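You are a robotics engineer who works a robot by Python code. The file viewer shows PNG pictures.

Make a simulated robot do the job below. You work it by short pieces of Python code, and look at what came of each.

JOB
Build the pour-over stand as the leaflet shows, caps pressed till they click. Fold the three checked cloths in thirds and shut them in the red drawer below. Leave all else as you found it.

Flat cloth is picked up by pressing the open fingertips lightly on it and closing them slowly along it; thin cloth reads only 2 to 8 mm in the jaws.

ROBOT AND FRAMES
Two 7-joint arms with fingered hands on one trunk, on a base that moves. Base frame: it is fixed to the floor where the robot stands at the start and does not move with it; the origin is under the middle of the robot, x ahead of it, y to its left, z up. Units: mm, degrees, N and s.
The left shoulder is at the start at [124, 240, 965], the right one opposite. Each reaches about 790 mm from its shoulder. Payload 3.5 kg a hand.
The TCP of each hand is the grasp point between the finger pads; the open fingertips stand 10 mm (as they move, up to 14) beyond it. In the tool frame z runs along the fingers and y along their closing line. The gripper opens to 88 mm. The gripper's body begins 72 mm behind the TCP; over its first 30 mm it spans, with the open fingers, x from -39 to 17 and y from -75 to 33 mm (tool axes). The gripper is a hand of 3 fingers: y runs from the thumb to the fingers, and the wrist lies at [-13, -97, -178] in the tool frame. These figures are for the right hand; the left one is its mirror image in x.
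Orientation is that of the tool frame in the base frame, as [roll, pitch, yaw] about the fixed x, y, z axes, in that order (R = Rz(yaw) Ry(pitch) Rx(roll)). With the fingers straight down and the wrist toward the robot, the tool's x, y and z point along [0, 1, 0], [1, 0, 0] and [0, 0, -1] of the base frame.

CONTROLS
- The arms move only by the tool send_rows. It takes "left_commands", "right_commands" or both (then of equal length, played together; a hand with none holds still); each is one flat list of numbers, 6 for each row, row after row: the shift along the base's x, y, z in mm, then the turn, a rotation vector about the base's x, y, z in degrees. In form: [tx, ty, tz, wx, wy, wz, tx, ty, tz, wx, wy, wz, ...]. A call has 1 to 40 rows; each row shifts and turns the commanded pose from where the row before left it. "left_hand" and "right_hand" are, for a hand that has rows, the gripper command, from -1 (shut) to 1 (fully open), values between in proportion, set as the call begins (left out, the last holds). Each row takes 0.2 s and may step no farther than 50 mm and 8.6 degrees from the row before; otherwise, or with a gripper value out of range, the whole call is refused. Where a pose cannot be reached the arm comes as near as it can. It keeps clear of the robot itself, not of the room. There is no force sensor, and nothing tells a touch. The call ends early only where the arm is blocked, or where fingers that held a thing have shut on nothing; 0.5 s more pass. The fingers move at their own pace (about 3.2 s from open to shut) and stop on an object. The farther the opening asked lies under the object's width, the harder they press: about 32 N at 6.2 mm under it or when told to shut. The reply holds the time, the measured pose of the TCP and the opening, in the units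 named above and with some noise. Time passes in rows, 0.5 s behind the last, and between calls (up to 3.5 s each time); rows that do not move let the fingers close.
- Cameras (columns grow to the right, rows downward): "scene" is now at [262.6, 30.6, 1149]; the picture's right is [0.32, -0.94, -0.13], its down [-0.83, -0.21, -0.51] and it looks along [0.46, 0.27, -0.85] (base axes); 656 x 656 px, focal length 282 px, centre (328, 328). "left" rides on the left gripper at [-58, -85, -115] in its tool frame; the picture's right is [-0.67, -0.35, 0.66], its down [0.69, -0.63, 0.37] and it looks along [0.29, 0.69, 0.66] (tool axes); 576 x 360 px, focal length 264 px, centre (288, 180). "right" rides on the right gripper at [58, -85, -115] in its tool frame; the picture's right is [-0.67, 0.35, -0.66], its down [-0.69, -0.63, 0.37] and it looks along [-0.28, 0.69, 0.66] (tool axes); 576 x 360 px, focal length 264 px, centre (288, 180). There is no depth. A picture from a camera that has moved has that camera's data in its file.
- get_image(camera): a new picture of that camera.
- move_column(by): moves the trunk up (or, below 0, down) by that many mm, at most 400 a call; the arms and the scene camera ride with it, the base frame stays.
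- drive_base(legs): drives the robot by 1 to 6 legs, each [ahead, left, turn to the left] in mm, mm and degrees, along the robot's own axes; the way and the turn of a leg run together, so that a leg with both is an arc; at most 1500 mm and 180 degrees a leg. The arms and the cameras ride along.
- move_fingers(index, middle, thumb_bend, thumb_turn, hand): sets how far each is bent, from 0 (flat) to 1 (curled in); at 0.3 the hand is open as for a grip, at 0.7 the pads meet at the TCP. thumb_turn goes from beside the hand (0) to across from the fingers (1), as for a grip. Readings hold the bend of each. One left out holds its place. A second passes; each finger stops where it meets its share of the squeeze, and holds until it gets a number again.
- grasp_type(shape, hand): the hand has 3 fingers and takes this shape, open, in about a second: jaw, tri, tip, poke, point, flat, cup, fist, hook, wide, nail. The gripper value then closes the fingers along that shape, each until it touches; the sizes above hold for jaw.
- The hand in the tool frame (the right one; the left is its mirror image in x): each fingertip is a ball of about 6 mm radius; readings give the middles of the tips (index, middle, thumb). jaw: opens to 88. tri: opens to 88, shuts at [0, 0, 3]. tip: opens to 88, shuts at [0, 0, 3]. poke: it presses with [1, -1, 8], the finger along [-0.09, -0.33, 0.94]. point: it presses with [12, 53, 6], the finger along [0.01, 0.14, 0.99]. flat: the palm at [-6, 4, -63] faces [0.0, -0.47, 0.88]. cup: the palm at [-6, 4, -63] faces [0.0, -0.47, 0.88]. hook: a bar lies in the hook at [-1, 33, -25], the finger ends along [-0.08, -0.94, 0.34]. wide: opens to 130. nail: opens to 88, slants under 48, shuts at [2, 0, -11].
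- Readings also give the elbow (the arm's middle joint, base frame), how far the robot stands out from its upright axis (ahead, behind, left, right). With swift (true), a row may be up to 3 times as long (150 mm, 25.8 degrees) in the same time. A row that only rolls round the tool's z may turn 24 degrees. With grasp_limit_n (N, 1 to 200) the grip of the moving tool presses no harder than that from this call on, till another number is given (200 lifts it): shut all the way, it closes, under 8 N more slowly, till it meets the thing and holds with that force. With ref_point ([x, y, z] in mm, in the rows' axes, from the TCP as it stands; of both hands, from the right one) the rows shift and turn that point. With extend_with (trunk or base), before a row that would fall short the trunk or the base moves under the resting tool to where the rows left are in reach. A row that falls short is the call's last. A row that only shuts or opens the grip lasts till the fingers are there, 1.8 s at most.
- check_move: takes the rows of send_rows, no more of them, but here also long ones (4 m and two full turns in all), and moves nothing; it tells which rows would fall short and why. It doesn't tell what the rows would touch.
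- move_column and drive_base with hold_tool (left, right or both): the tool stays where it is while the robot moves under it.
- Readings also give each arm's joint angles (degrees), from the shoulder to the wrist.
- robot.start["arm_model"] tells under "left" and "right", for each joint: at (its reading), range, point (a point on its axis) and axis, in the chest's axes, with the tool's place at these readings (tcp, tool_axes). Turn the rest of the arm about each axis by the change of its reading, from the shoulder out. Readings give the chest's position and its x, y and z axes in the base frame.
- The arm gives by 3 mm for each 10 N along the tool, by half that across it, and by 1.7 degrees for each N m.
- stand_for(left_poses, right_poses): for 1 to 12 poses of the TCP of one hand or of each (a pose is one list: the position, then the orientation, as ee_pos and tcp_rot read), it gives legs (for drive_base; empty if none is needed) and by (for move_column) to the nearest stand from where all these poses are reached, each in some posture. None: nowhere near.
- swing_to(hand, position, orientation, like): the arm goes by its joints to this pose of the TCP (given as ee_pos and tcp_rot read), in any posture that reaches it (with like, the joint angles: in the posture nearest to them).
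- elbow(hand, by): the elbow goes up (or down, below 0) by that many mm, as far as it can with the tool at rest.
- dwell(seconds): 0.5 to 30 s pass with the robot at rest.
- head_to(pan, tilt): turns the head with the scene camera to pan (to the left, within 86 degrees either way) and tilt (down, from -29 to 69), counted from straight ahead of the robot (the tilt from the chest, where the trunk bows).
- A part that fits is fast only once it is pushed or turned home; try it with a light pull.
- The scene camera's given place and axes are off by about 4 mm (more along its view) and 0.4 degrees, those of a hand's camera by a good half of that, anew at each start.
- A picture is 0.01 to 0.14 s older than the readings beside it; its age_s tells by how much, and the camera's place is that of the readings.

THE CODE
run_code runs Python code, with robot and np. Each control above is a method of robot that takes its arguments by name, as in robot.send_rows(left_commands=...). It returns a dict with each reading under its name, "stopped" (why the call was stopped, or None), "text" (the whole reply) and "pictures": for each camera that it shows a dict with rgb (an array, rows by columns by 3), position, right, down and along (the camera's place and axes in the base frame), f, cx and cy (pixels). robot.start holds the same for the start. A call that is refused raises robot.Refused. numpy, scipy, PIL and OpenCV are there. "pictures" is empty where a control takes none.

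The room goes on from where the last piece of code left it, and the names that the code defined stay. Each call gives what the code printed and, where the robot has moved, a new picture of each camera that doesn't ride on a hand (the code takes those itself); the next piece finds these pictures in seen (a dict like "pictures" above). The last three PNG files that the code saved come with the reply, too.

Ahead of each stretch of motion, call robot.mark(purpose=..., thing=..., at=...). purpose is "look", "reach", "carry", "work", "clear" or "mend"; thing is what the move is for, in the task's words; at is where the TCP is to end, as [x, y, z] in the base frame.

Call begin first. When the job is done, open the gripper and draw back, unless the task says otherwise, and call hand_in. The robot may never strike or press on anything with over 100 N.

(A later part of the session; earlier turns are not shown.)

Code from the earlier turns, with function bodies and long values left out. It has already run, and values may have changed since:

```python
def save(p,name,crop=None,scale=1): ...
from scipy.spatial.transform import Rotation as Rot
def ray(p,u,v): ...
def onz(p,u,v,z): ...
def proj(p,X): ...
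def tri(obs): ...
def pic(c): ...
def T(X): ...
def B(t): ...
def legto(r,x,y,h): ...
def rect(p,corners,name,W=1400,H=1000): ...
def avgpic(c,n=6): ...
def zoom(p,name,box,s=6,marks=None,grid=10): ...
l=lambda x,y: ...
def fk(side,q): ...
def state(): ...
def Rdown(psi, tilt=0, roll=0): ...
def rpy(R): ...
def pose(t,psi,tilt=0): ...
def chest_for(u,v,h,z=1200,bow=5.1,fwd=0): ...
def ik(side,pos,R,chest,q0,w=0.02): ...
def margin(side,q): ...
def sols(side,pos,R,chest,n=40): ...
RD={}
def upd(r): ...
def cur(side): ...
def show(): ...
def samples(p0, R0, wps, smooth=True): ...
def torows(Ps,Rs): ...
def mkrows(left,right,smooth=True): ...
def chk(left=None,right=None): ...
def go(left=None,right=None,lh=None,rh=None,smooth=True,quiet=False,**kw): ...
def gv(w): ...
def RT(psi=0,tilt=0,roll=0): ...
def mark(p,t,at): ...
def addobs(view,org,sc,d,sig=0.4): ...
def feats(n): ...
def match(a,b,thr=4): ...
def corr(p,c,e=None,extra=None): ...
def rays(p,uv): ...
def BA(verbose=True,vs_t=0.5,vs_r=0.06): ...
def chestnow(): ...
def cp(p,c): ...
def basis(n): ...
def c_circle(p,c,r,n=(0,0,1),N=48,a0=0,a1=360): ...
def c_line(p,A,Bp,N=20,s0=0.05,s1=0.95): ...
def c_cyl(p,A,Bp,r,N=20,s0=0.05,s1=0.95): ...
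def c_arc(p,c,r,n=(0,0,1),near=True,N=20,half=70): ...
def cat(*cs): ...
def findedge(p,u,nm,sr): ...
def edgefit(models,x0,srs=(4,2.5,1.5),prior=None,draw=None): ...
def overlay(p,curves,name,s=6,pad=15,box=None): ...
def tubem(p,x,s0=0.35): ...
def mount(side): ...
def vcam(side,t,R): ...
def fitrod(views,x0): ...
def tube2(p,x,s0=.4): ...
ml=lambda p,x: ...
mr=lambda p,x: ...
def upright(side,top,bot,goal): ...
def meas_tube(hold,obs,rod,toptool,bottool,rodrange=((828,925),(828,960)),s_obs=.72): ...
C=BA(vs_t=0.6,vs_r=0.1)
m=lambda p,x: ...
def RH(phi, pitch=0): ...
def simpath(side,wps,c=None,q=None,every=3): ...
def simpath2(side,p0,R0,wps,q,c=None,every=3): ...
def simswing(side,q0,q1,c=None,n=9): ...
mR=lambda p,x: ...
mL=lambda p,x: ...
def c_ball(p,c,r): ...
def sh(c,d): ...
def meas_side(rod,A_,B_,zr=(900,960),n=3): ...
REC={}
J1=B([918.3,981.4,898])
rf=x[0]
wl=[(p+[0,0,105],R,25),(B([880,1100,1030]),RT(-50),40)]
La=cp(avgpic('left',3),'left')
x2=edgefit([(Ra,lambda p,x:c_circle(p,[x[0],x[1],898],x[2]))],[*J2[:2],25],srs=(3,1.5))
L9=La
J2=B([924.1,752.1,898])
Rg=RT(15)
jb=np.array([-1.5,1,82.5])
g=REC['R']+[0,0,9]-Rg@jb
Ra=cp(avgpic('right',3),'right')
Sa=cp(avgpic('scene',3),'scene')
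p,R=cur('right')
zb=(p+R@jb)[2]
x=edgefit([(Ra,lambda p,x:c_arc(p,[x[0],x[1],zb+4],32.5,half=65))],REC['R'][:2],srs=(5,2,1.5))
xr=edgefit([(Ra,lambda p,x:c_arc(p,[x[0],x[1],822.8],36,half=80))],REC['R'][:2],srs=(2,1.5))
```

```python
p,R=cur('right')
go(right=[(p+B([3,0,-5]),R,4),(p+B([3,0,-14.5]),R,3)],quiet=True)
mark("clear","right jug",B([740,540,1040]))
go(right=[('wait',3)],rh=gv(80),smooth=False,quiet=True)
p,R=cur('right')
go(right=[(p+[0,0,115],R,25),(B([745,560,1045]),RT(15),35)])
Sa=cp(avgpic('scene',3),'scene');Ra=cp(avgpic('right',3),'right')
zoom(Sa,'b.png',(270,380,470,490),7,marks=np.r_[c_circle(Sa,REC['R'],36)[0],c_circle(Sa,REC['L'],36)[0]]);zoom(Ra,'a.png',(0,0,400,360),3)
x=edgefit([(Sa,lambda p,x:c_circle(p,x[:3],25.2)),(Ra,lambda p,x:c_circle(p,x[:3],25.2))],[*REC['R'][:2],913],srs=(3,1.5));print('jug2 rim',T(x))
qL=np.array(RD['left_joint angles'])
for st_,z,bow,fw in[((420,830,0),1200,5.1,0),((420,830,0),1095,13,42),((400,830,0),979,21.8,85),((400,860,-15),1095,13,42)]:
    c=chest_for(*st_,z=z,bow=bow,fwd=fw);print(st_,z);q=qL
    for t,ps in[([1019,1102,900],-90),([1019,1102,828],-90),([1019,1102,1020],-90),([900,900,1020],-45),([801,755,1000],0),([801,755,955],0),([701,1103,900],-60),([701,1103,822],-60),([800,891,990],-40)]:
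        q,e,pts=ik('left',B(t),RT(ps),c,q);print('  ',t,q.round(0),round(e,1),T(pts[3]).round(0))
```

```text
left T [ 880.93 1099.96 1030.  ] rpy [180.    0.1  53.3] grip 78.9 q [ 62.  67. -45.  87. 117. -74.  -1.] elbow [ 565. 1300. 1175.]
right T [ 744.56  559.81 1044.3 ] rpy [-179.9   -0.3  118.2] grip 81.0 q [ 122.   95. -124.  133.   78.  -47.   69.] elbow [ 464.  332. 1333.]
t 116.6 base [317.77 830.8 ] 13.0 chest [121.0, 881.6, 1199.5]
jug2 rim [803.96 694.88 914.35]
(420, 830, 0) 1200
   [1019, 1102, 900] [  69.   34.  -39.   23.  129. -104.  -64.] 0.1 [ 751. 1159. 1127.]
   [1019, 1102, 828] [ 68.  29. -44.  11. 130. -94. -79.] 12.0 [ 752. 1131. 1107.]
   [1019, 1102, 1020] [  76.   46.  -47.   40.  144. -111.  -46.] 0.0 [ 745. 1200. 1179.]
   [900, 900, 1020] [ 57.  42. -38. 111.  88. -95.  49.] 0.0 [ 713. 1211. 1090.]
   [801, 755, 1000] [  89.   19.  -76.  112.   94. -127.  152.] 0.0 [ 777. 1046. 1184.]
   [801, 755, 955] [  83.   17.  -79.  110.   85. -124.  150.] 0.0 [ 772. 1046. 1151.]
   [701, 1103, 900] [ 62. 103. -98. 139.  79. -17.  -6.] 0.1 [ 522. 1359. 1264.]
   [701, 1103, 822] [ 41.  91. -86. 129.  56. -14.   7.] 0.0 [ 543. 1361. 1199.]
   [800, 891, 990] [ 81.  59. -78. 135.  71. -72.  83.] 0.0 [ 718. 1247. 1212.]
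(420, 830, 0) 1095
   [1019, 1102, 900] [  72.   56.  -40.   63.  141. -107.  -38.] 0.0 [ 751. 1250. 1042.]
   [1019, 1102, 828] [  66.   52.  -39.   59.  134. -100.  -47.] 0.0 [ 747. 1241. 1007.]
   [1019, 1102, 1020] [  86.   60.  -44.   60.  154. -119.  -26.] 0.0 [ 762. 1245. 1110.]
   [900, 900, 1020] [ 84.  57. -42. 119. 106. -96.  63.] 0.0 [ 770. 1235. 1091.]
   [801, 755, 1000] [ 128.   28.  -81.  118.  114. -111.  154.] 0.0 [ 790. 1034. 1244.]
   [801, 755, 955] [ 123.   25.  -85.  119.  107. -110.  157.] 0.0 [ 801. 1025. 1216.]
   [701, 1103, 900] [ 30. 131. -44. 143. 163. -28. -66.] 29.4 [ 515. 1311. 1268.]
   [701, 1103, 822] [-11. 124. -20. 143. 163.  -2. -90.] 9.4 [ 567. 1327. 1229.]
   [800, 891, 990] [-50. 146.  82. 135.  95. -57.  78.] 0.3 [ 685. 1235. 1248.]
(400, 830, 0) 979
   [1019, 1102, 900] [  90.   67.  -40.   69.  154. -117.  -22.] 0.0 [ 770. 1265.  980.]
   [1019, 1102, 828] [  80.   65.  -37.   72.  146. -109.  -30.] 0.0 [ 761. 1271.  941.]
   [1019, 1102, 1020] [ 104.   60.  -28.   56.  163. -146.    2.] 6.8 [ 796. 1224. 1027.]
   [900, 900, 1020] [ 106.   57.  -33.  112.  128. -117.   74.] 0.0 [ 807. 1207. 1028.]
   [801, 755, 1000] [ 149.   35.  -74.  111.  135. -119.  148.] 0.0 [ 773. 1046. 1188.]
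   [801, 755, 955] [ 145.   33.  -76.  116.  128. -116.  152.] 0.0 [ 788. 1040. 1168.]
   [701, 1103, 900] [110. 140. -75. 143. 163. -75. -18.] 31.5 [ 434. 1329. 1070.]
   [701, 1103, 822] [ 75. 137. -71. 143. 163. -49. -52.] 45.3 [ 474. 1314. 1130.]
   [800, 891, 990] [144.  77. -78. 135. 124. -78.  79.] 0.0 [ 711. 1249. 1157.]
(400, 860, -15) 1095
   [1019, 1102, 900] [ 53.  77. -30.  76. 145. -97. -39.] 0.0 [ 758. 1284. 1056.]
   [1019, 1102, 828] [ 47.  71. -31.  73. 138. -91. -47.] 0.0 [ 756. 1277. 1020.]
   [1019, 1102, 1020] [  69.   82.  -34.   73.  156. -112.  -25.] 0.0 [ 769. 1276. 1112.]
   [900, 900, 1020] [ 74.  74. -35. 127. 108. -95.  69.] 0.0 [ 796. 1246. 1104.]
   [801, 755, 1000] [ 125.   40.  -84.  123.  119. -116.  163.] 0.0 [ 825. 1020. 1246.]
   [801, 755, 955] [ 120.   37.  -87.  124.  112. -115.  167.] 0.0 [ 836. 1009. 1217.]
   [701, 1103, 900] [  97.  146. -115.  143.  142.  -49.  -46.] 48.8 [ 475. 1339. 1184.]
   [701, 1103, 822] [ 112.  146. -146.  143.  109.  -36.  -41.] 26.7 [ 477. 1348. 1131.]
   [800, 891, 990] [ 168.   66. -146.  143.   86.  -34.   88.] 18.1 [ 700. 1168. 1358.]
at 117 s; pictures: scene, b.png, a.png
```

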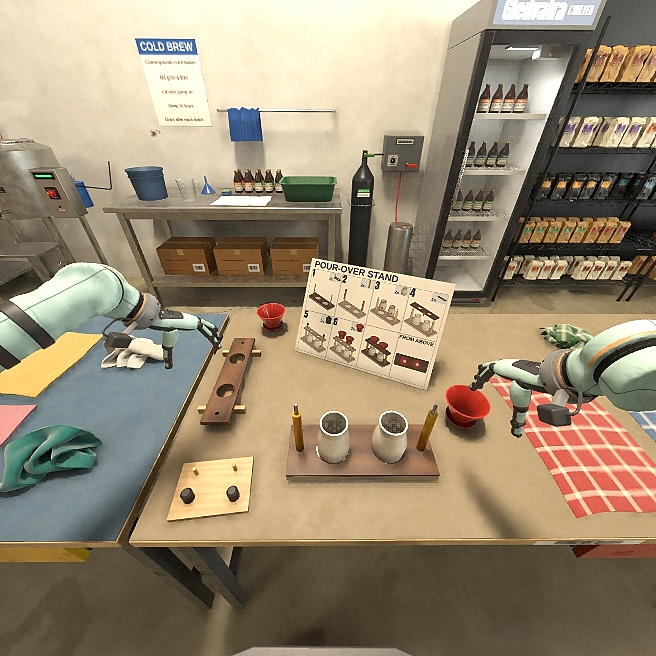

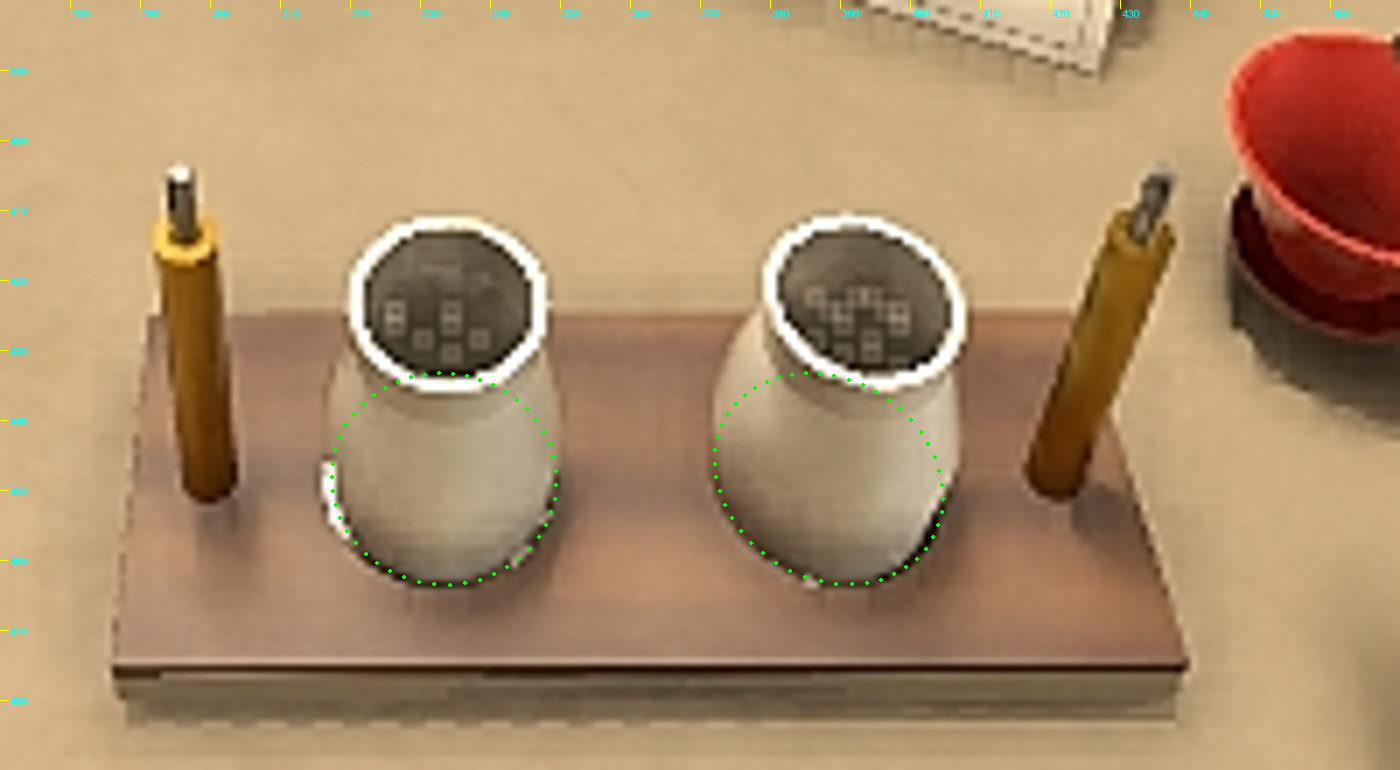

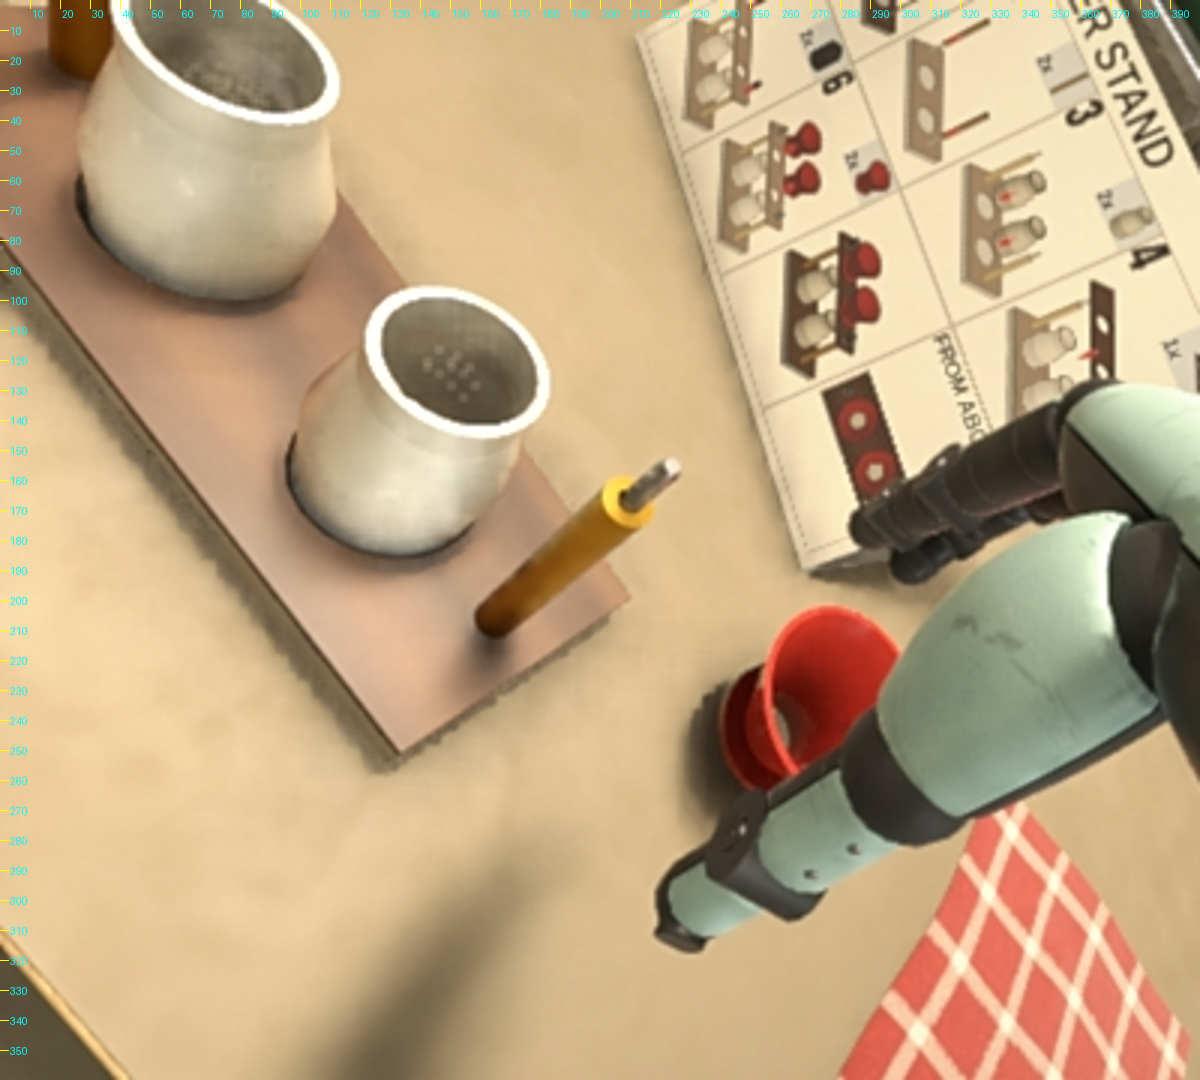

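```python
for u in(200,330,450): print('edge',T(onz(Sa,u,541.5,804)))
for nm,cc in(('jugR',[803,694]),('jugL',[802,817])):
    x=edgefit([(Sa,lambda p,x:c_circle(p,x[:3],25.2,[x[3],x[4],1])),(Ra,lambda p,x:c_circle(p,x[:3],25.2,[x[3],x[4],1]))],[*B([*cc,913]),0,0],srs=(3,1.5));print(nm,T(x[:3]),np.degrees(x[3:]))
mark("reach","top board",B([1019,1102,828]))
g=B([418,830,0])
upd(robot.drive_base(legs=[legto(RD,g[0],g[1],13.0)]));upd(robot.move_column(by=-60));show();print(RD['stands out'],RD['chest axes'])
Sa=cp(avgpic('scene',3),'scene');La=cp(avgpic('left',3),'left');zoom(La,'a.png',(150,0,576,360),3)
```

```text
edge [ 631.35 1059.38  804.  ]
edge [631.75 825.21 804.  ]
edge [632.13 608.57 804.  ]
jugR [803.9  694.88 914.6 ] [0.81 0.48]
jugL [802.03 817.17 915.4 ] [-0.62  0.39]
left T [ 983.65 1098.85  971.7 ] rpy [-179.9    0.    53.2] grip 78.9 q [ 60.  70. -38.  93. 116. -77.   3.] elbow [ 675. 1308. 1104.]
right T [847.26 558.61 985.4 ] rpy [-179.7   -0.2  118.1] grip 81.0 q [ 80. 101. -71. 137.  86. -60.  69.] elbow [ 568.  310. 1223.]
t 119.7 base [423.45 829.61] 12.9 chest [240.9, 907.9, 1138.3]
[620.0, 260.0, 550.0, 590.0] [[0.9629, 0.2218, -0.1535], [-0.2245, 0.9745, 0.0001], [0.1496, 0.0343, 0.9881]]
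at 120 s; pictures: scene, a.png
```

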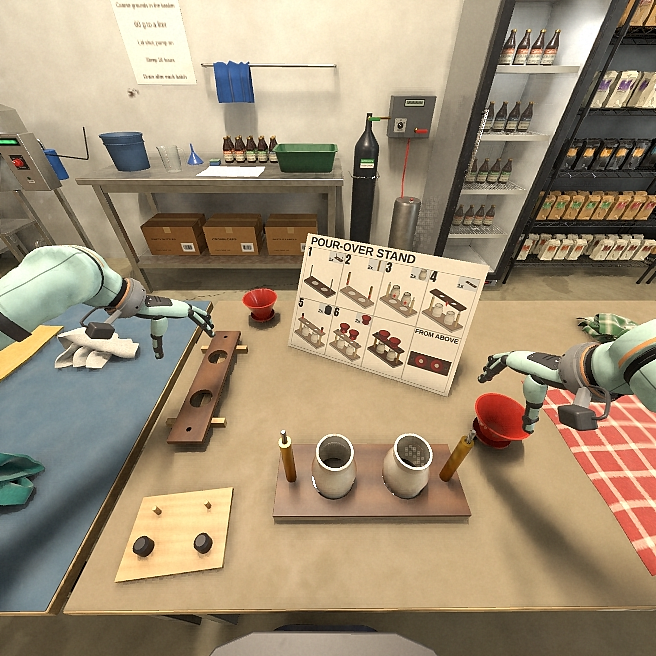

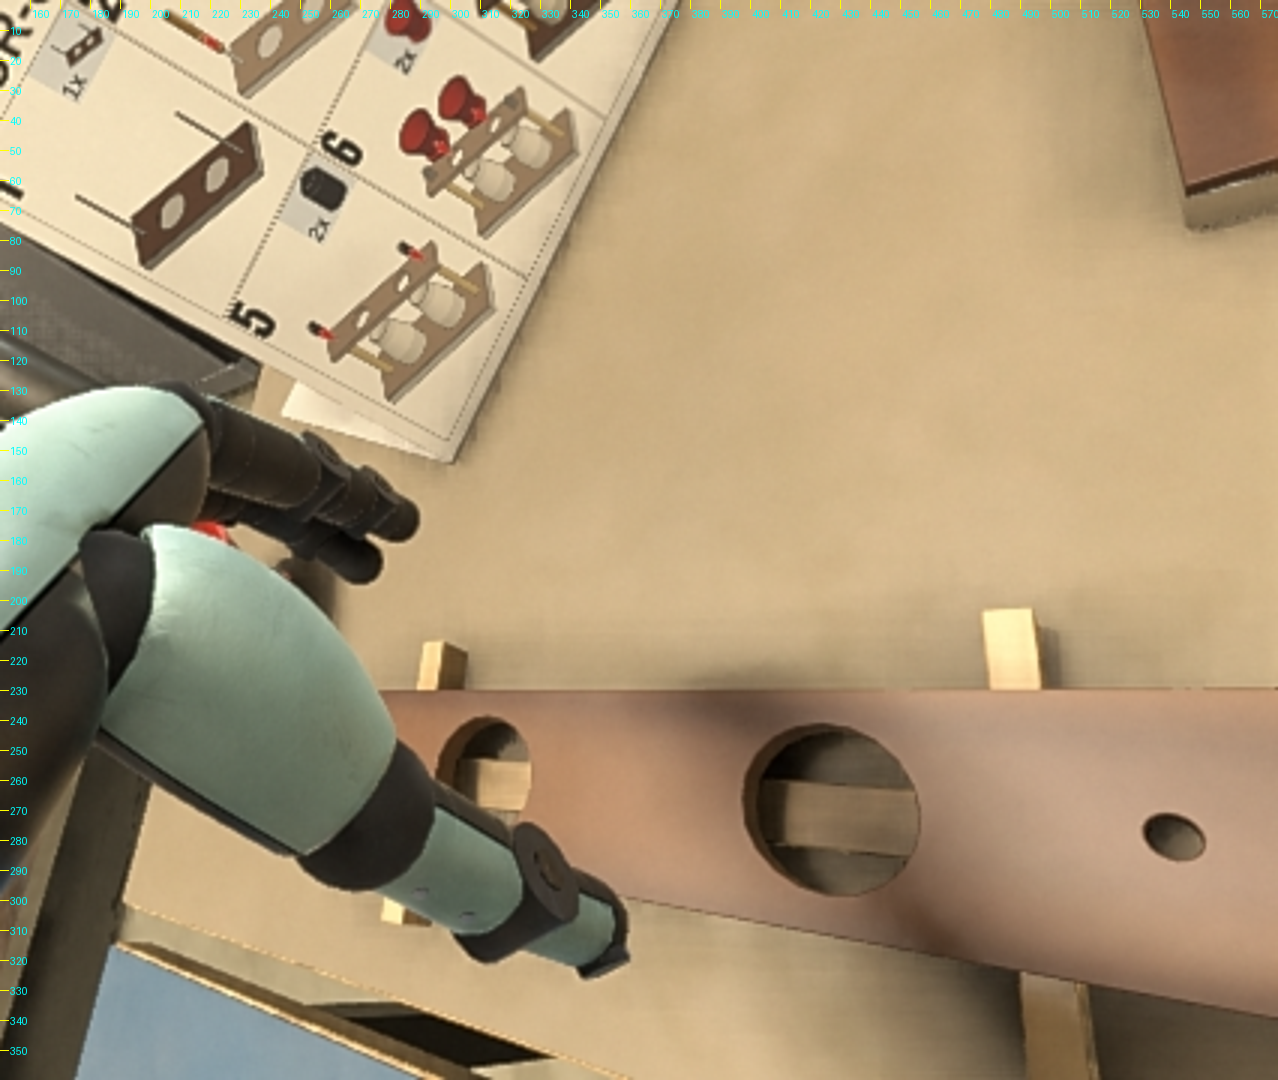

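```python
L10=La
def bframe(x): return np.array(x[:3]),Rot.from_euler('zyx',[x[3],x[4],x[5]],degrees=True).as_matrix() if False else Rot.from_euler('ZYX',[x[3],x[4],x[5]],degrees=True).as_matrix()
BD=dict(L=322,W=66,hs=135.2,rs=4.5,hb=62,rb=23,t=10)
def bparts(p,c,R,parts,D=None):
    D=D or BD;out=[];W=lambda a,b,z=0:c+R@np.array([a,b,z]);n=R[:,2]
    for q in parts:
        if q[0]=='s': out.append(c_circle(p,W(q[1]*D['hs'],0),D['rs'],n,16))
        if q[0]=='b': out.append(c_circle(p,W(q[1]*D['hb'],0),D['rb'],n,32))
        if q[0]=='e': out.append(c_line(p,W(q[2],q[1]*D['W']/2),W(q[3],q[1]*D['W']/2),16,0,1))
        if q[0]=='E': out.append(c_line(p,W(q[2],q[1]*D['W']/2,-D['t']),W(q[3],q[1]*D['W']/2,-D['t']),16,0,1))
        if q[0]=='n': out.append(c_line(p,W(q[1]*D['L']/2,-D['W']/2),W(q[1]*D['L']/2,D['W']/2),10,.1,.9))
        if q[0]=='N': out.append(c_line(p,W(q[1]*D['L']/2,-D['W']/2,-D['t']),W(q[1]*D['L']/2,D['W']/2,-D['t']),10,.1,.9))
    return cat(*out)
def mk(parts,i=None):
    def f(p,x):
        D=dict(L=x[4],W=x[5],hs=x[6],rs=x[7],hb=x[8],rb=x[9],t=x[10]);c,R=bframe([*x[:4],0,0]);u,n=bparts(p,c,R,parts,D)
        return (u+(x[11+2*i:13+2*i] if i is not None else 0)),n
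    return f
M=[(L10,mk([('s',-1),('b',-1),('e',-1,-140,60),('e',1,-140,-10)])),
(L9,mk([('s',-1),('b',-1),('e',-1,-150,30),('e',1,-150,-70),('n',-1)],0)),
(C['L7'],mk([('s',-1),('b',-1),('b',1),('e',-1,-150,50),('e',1,-150,60)],1)),
(C['L3'],mk([('s',-1),('s',1),('b',-1),('b',1),('e',-1,-150,150),('e',1,-150,150),('n',1)],2)),
(C['R7'],mk([('s',-1),('n',-1),('N',-1),('e',1,-150,-110)],3)),
(C['R6'],mk([('b',-1),('b',1),('e',-1,-90,90),('E',-1,20,80)],4))]
x=edgefit(M,[*B([1019.4,1102,832.5]),13.5,322,66,135.2,4.5,62,23,10]+[0]*10,srs=(3,2,1.5),prior=lambda x:np.repeat(x[11:]/.7,1))
print(T(x[:3]),x[3]-13.1,x[4:11],x[11:],edgefit.med,edgefit.sd[:11])
for i,nm in((0,'a'),(4,'b'),(5,'c')): overlay(M[i][0],[M[i][1](M[i][0],x)],nm+'.png',5)
xb=x.copy()
```

```text
[1019.48 1102.07  834.15] 0.464672687595284 [317.76  67.36 134.34   4.71  61.84  23.18  10.96] [-0.47 -0.41  0.55  0.13  0.51  0.46 -1.5   0.76 -0.29  1.12] 0.14339702388379905 [0.25 0.08 0.68 0.03 0.48 0.17 0.21 0.06 0.11 0.06 0.3 ]
at 120 s; pictures: a.png, b.png, c.png
```

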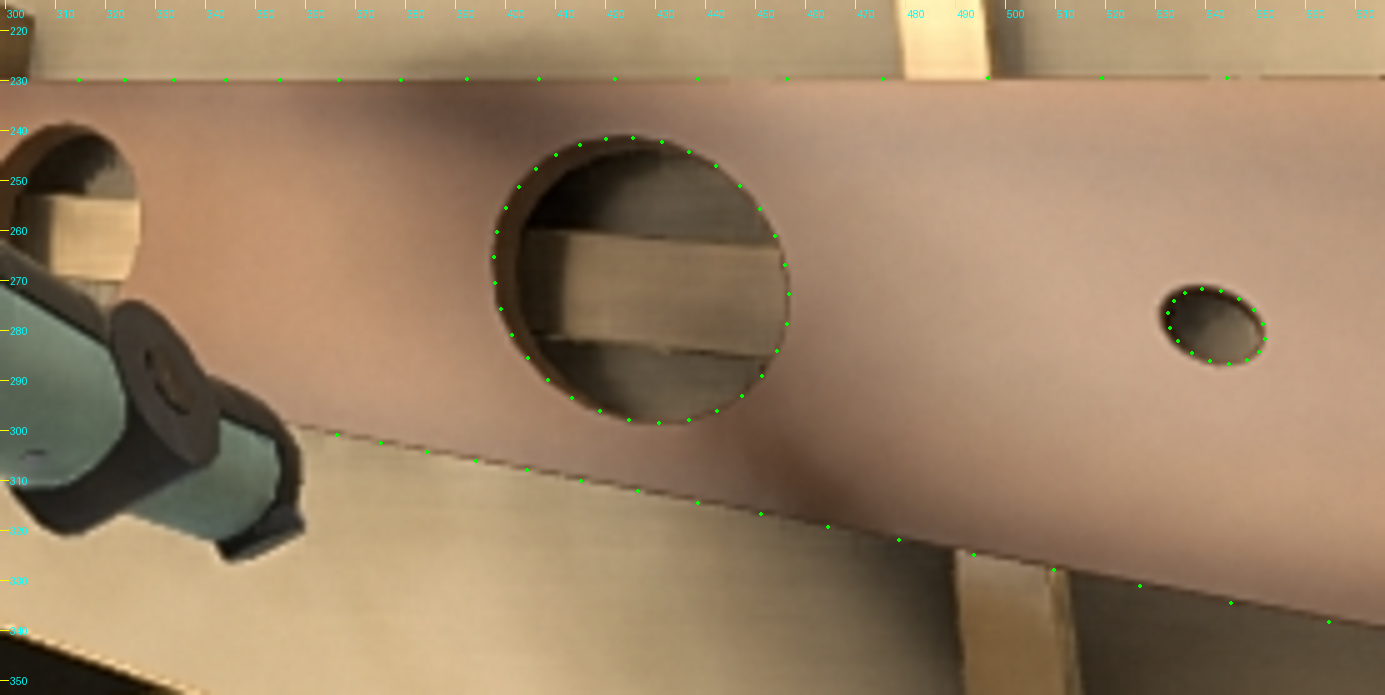

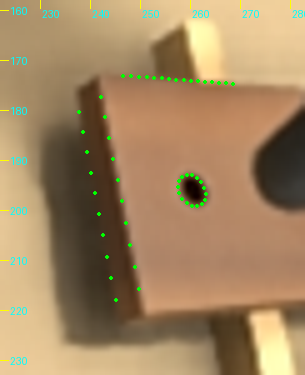

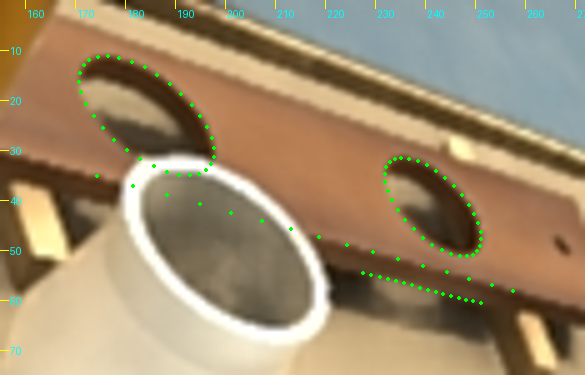

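```python
BD=dict(L=319,W=67.4,hs=134.7,rs=4.8,hb=61.9,rb=23.2,t=11)
bc=np.array([xb[0],xb[1],833.7]);Rg=RT(xb[3]-13.1-90);g=bc+[0,0,-4]-Rg[:,0]*1.2-Rg[:,1]*1.0
wl=[(g+[0,0,45],Rg,25),(g+[0,0,22],Rg,12)];chk(left=wl+[(g,Rg,10)])
go(left=wl,lh=1,right=[(B([860,520,1030]),RT(50),12)])
La=cp(avgpic('left',3),'left');p,R=cur('left')
m=lambda p,x:bparts(p,*bframe([x[0],x[1],x[2],x[3],0,0]),[('b',-1),('e',-1,-120,20),('e',1,-130,-45)])
x=edgefit([(La,m)],[*bc,xb[3]],srs=(4,2,1.5));print(T(x[:3]),x[3]-13.1,edgefit.sd,RD['left_fingertips'])
overlay(La,[m(La,x)],'a.png',3,box=(150,0,576,360))
```

```text
10 every row is in reach
left fingertips at the last pose, as now bent (base frame): [[749.0, 1257.0, 825.0], [763.0, 1261.0, 824.0], [730.0, 1352.0, 827.0]]
left T [1018.76 1102.8   850.3 ] rpy [180.    0.   13.7] grip 82.1 q [  64.   46.  -38.   49.  131. -101.  -51.] elbow [ 740. 1218. 1046.]
right T [ 861.29  520.53 1028.5 ] rpy [179.8  -0.4 153.3] grip 81.0 q [ 80. 105. -68. 118. 135. -57.  -9.] elbow [ 549.  309. 1231.]
t 122.5 base [423.45 829.61] 12.9 chest [241.8, 907.8, 1138.3]
[1020.4  1100.93  832.34] 0.46093787682550413 [0.07 0.14 0.15 0.06] [[-4.8, 47.2, 3.0], [8.8, 50.4, 4.5], [-0.1, -50.2, 0.9]]
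at 124 s; pictures: scene, a.png
```

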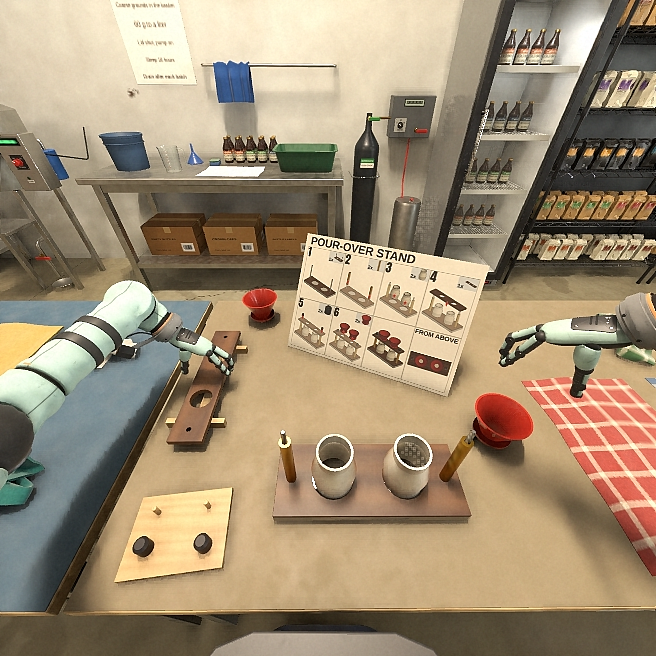

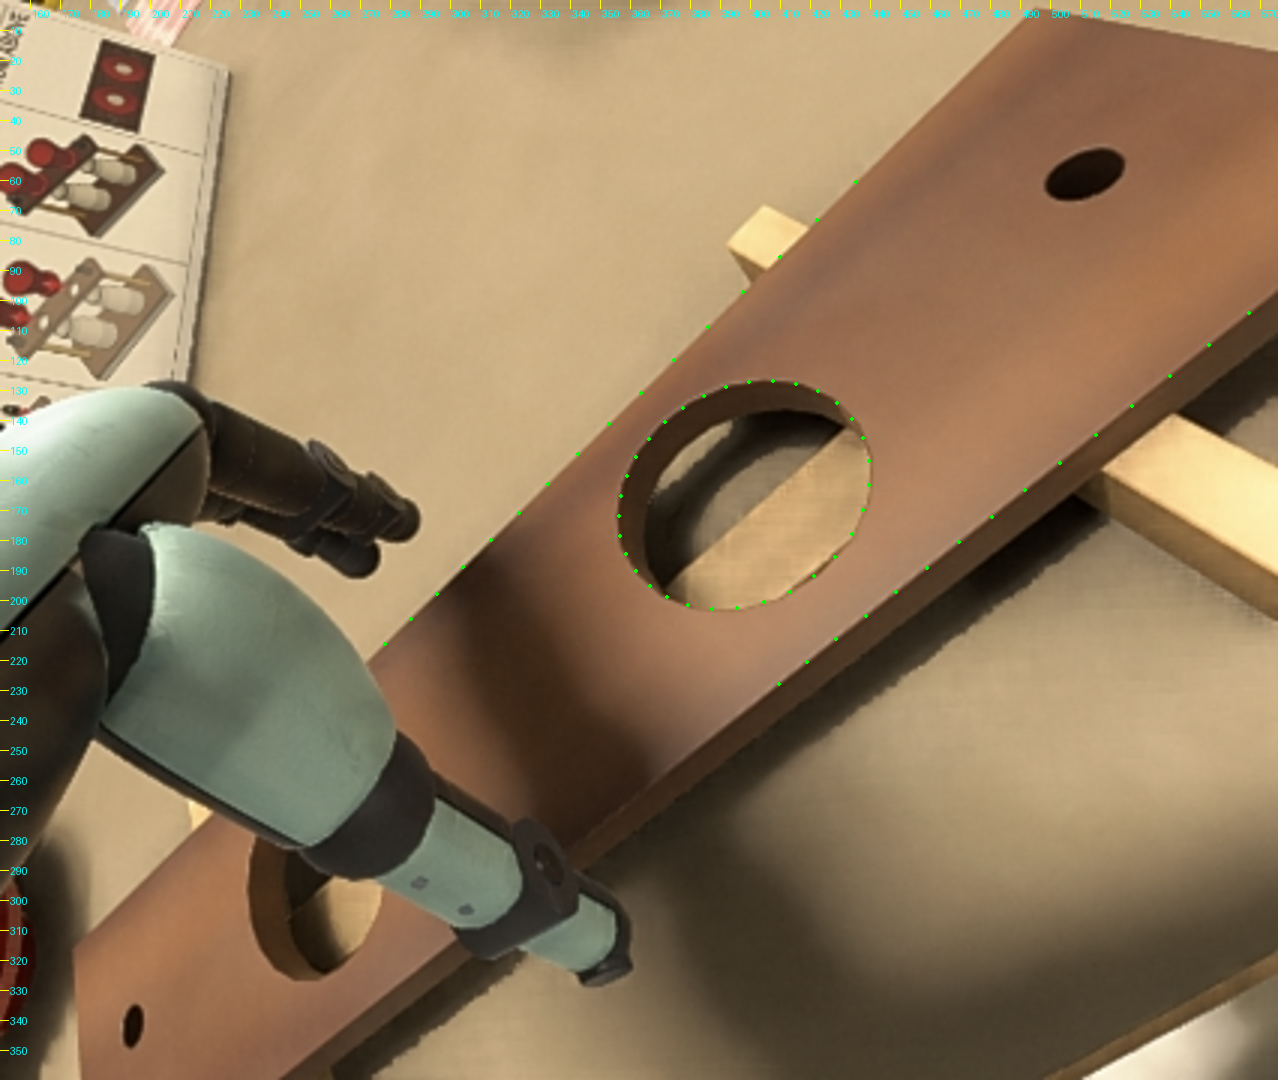

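```python
bc=B([1020.1,1101.2,832.5]);g=bc+[0,0,-3.5]-Rg[:,0]*1.5-Rg[:,1]*0.5
go(left=[(g,Rg,7)],quiet=True)
go(left=[('wait',3)],lh=-1,grasp_limit_n=28,smooth=False);print(RD['left_fingertips'])
mark("carry","top board",B([801,755.5,955]))
p,R=cur('left');go(left=[(p+[0,0,25],R,6)]);print(RD['left_fingertips'])
La=cp(avgpic('left',3),'left');p,R=cur('left')
HP=[('s',-1),('s',1),('b',-1),('e',-1,-140,-30),('e',1,-120,-50),('e',-1,100,150)]
def fitheld(La,c0,R0,srs=(6,3,1.5)):
    m=lambda p,x:bparts(p,c0+x[:3],Rot.from_rotvec(np.radians(x[3:])).as_matrix()@R0,HP)
    x=edgefit([(La,m)],np.zeros(6),srs=srs);overlay(La,[m(La,x)],'a.png',3,box=(150,0,576,360))
    return c0+x[:3],Rot.from_rotvec(np.radians(x[3:])).as_matrix()@R0
c1,R1=fitheld(La,bc+[0,0,25],bframe([0,0,0,xb[3],0,0])[1]);print(T(c1),rpy(R1),edgefit.med,edgefit.sd,'in tool',R.T@(c1-p))
```

```text
left T [1018.47 1101.12  829.6 ] rpy [179.9   0.1  13.8] grip 67.6 q [  63.   44.  -38.   46.  130. -100.  -54.] elbow [ 742. 1211. 1037.]
right T [ 861.11  520.17 1028.5 ] rpy [179.8  -0.3 153.3] grip 81.0 q [ 80. 105. -68. 118. 135. -57.  -9.] elbow [ 549.  309. 1231.]
t 129.7 base [423.45 829.61] 12.9 chest [241.6, 907.4, 1138.3]
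[[-5.0, 39.9, 4.4], [9.1, 37.1, 3.1], [0.1, -37.7, 2.7]]
left T [1019.1  1101.18  853.4 ] rpy [180.    0.   13.7] grip 67.6 q [  64.   46.  -38.   50.  131. -102.  -51.] elbow [ 740. 1218. 1046.]
right T [ 861.29  520.53 1028.6 ] rpy [179.8  -0.3 153.3] grip 81.0 q [ 80. 105. -68. 118. 135. -57.  -9.] elbow [ 549.  309. 1231.]
t 131.3 base [423.45 829.61] 12.9 chest [241.9, 907.9, 1138.3]
[[-5.0, 39.1, 4.3], [9.6, 37.4, 2.3], [1.0, -36.6, 3.1]]
[1021.13 1100.83  855.97] [ 0.25 -3.53 13.26] 0.13706429094541614 [0.07 0.06 0.08 0.1  0.06 0.04] in tool [ 2.03  0.36 -2.57]
at 131 s; pictures: scene, a.png
```

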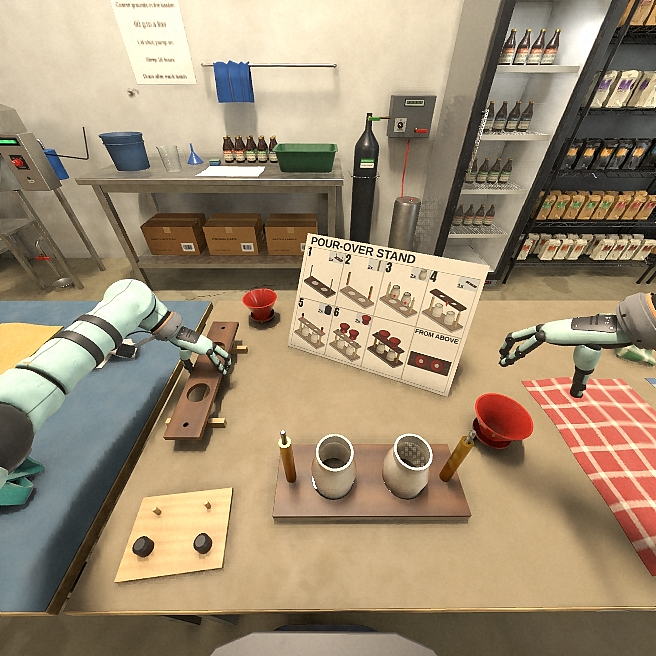

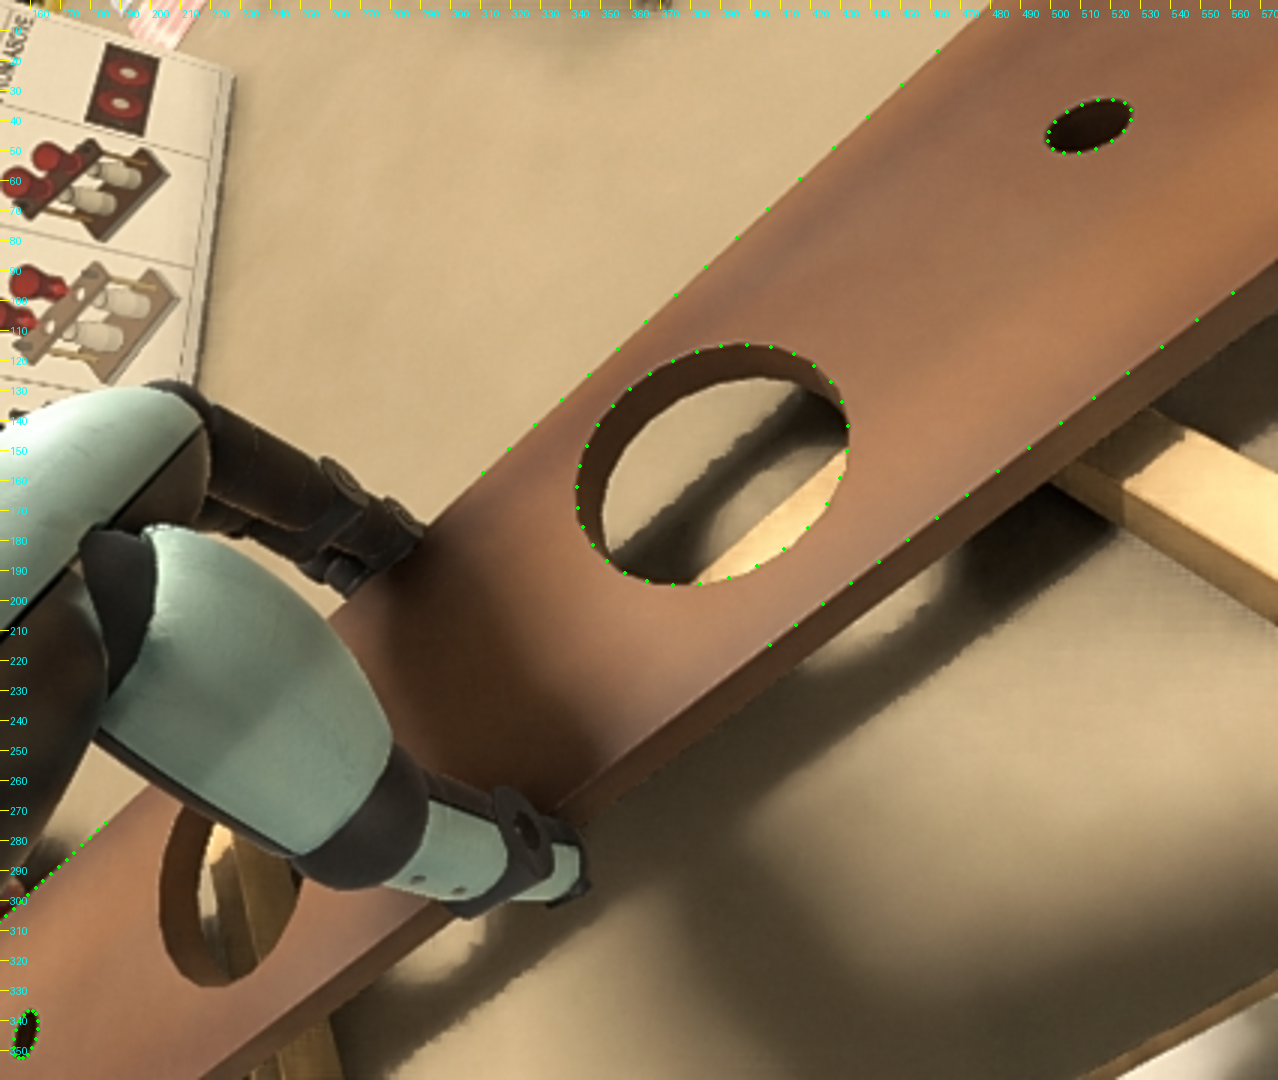

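```python
def handfor(cb,Rb): # tool pose that puts the board at (cb,Rb)
    Rt=Rb@BinT[1].T;return cb-Rt@BinT[0],Rt
BinT=(R.T@(c1-p),R.T@R1)
rodL=B([800.0,890.8,974.8]);rodR=B([801.6,620.2,974.8])
RZ=lambda a:Rot.from_euler('z',13.1+a,degrees=True).as_matrix()
cm=(rodL+rodR)/2
wl=[(*handfor(B([1005,1085,1000]),RZ(5)),20,4),(*handfor(B([900,920,1030]),RZ(50)),22,5),(*handfor(cm+[0,0,11+40],RZ(90.3)),22,5),(*handfor(cm+[0,0,11+22],RZ(90.3)),8)]
chk(left=wl)
go(left=wl);print(RD['left_fingertips'])
La=cp(avgpic('left',3),'left');Ra=cp(avgpic('right',3),'right');p,R=cur('left')
c1,R1=fitheld(La,p+R@BinT[0],R@BinT[1],srs=(8,4,2,1.5));print(T(c1),rpy(R1)-[0,0,13.1],edgefit.med,'in tool',R.T@(c1-p))
zoom(Ra,'b.png',(0,0,330,260),4,marks=np.r_[bparts(Ra,c1,R1,[('s',-1),('b',-1),('n',-1),('N',-1)])[0],[proj(Ra,rodR)]])
```

```text
30 every row is in reach
left fingertips at the last pose, as now bent (base frame): [[648.0, 920.0, 1001.0], [643.0, 934.0, 1002.0], [573.0, 908.0, 1002.0]]
left T [ 800.37  752.89 1005.5 ] rpy [179.9   3.5 103.6] grip 65.3 q [ 114.   27.  -81.  119.  104. -111.  156.] elbow [ 789. 1044. 1243.]
right T [ 861.26  519.93 1028.4 ] rpy [179.8  -0.4 153.3] grip 81.0 q [ 80. 105. -68. 118. 135. -57.  -8.] elbow [ 550.  308. 1232.]
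t 138.1 base [423.45 829.61] 12.9 chest [241.3, 906.3, 1139.4]
[[-5.0, 39.1, 4.3], [8.8, 37.3, 3.4], [0.0, -37.2, 3.4]]
[ 801.27  755.32 1007.78] [-0.09  0.65 90.53] 0.11869634618886074 in tool [ 2.28  0.92 -2.42]
at 138 s; pictures: scene, a.png, b.png
```

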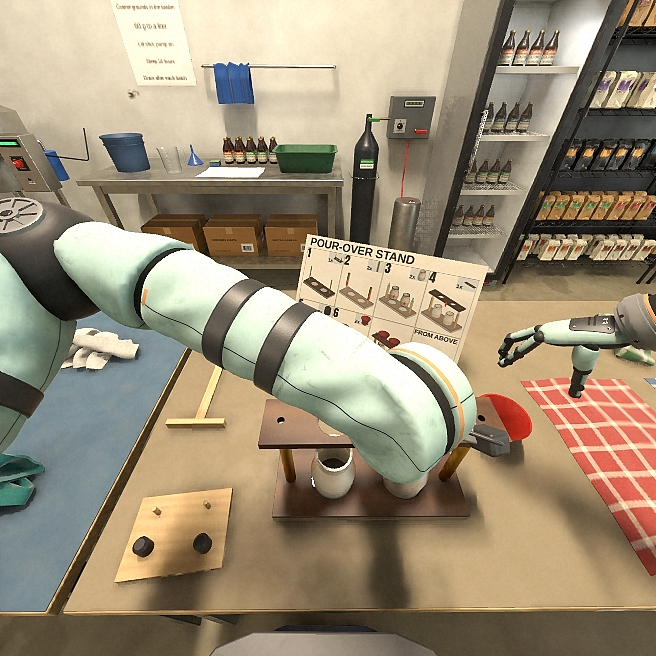

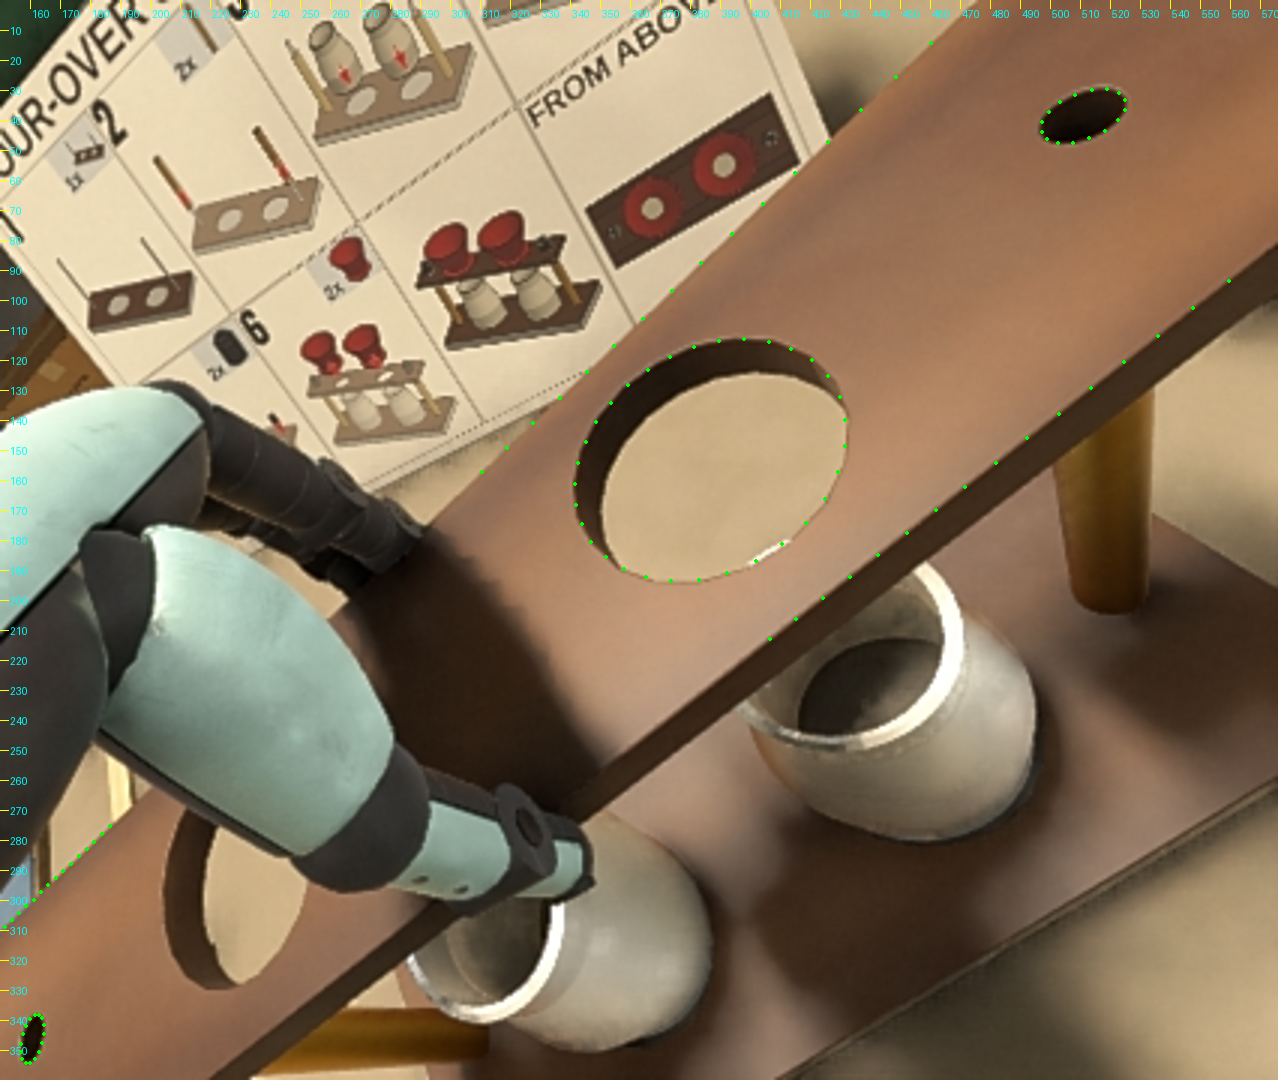

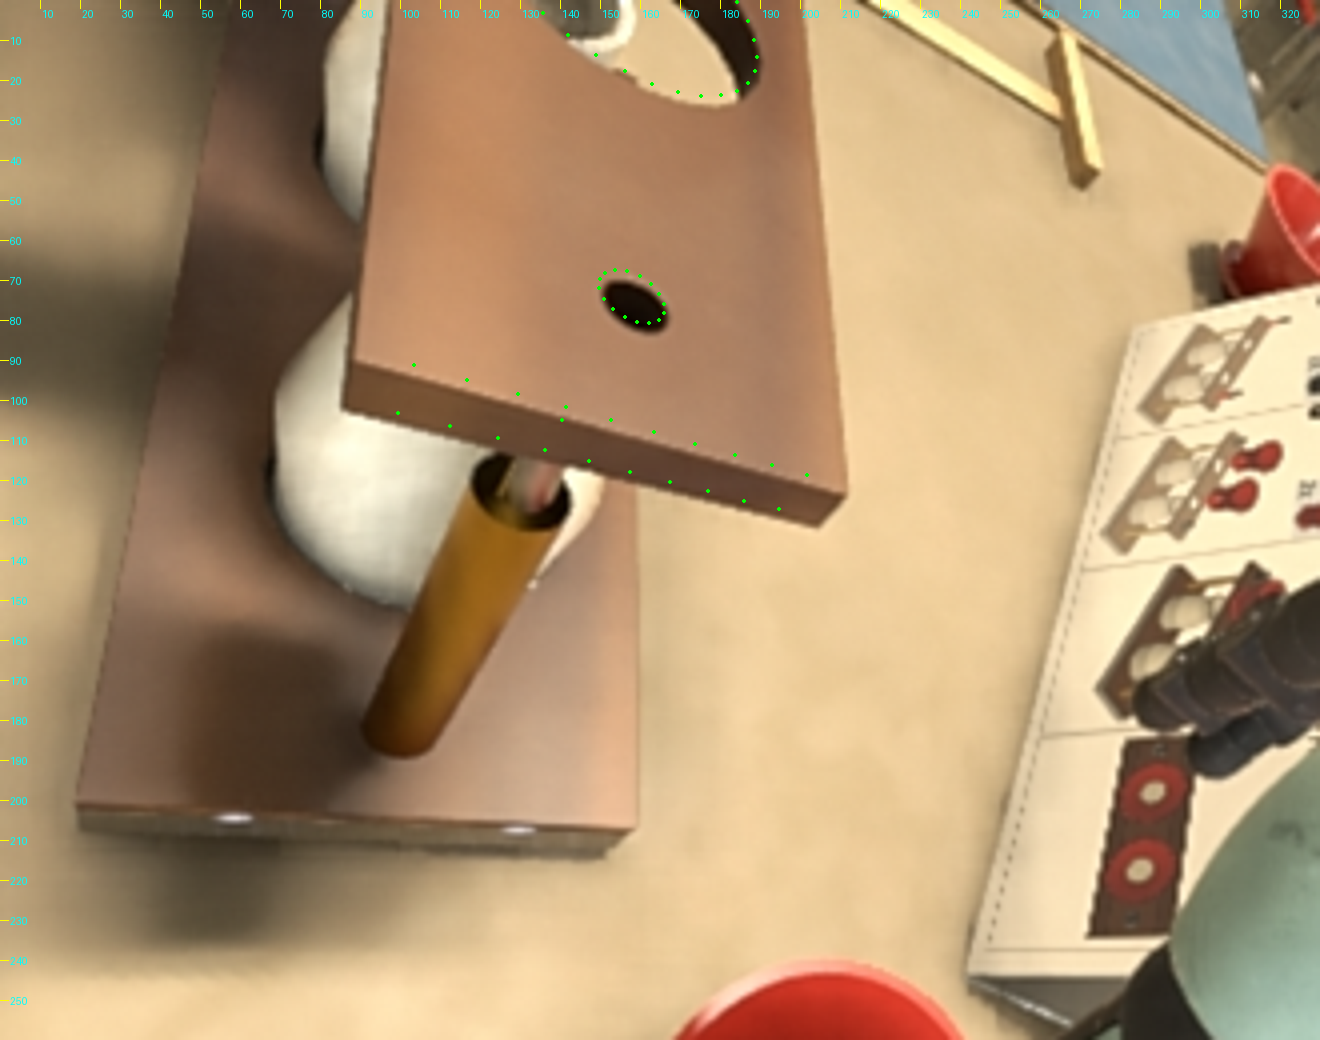

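```python
def camoff(p,e):
    q=dict(p);Q=Rot.from_rotvec(np.radians(e[3:])).as_matrix();q['position']=np.array(p['position'])+e[:3]
    for k in('right','down','along'):q[k]=Q@p[k]
    return q
RBs=RZ(90.33);cB=np.array([cm[0],cm[1],823.0])
def baseparts(p,parts):
    out=[];W=lambda a,b,z=0:cB+RBs@np.array([a,b,z])
    for q in parts:
        if q[0]=='t': out.append(c_cyl(p,W(q[1]*135.2,0,q[2]),W(q[1]*135.2,0,q[3]),8.82,14,0,1));out.append(c_arc(p,W(q[1]*135.2,0,0),8.82,N=8,half=60))
        if q[0]=='T': out.append(c_arc(p,W(q[1]*135.2,0,125.3),8.82,N=10,half=70))
        if q[0]=='e': out.append(c_line(p,W(q[2],q[1]*59.7),W(q[3],q[1]*59.7),14,0,1))
        if q[0]=='n': out.append(c_line(p,W(q[1]*159.3,-55),W(q[1]*159.3,55),10,0,1))
    return cat(*out)
def fitboth(c0,R0,specs):
    pose=lambda x:(c0+x[:3],Rot.from_rotvec(np.radians(x[3:6])).as_matrix()@R0)
    def mk2(i,bp,sp):
        def f(p,x):
            q=camoff(p,x[6+6*i:12+6*i]);return cat(bparts(q,*pose(x),bp),baseparts(q,sp))
        return f
    M=[(c,mk2(i,bp,sp)) for i,(c,bp,sp) in enumerate(specs)]
    pr=lambda x:np.tile((x[6:].reshape(-1,6)/np.array([1.2,1.2,1.2,.15,.15,.15])).ravel()/3,9)
    x=edgefit(M,np.zeros(6+6*len(specs)),srs=(4,3,2,1.5),prior=pr)
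    c,R=pose(x);print('board',T(c),rpy(R)-[0,0,13.1],'med',edgefit.med,'sd',edgefit.sd[:6]);print(x[6:].reshape(-1,6))
    for nm,s in(('L',1),('R',-1)): print(nm,'hole(bottom)-rodtip',T(c+R@[s*135.0,0,-11]-(cB+RBs@[s*135.2,0,151.8])))
    for (cc,m),nm in zip(M,'abc'): overlay(cc,[m(cc,x)],nm+'.png',6,8)
    return c,R
def specs():
    La=cp(avgpic('left',3),'left');Ra=cp(avgpic('right',3),'right');Sa=cp(avgpic('scene',4),'scene')
    return [(La,HP,[('t',-1,3,70),('t',1,3,60),('e',1,-120,20)]),(Ra,[('s',-1),('n',-1),('N',-1),('e',-1,-150,-60),('e',1,-150,-70)],[('t',-1,3,105),('n',-1),('e',1,-150,0)]),(Sa,[('s',1),('n',1),('e',1,70,150)],[('t',1,3,70),('n',1),('e',1,-150,150)])]
c2,R2_=fitboth(c1,R1,specs())
```

```text
board [ 801.8   753.6  1008.48] [-0.15  0.57 90.52] med 0.11956833411381539 sd [0.17 0.22 0.28 0.07 0.12 0.04]
[[ 0.99 -1.46  0.85  0.01  0.09 -0.06]
 [-0.03  0.4   1.09 -0.18 -0.09  0.11]
 [ 2.72 -1.88 -0.57  0.17  0.15 -0.08]]
L hole(bottom)-rodtip [ 0.58 -2.22 21.34]
R hole(bottom)-rodtip [ 1.48 -1.8  24.02]
at 138 s; pictures: a.png, b.png, c.png
```

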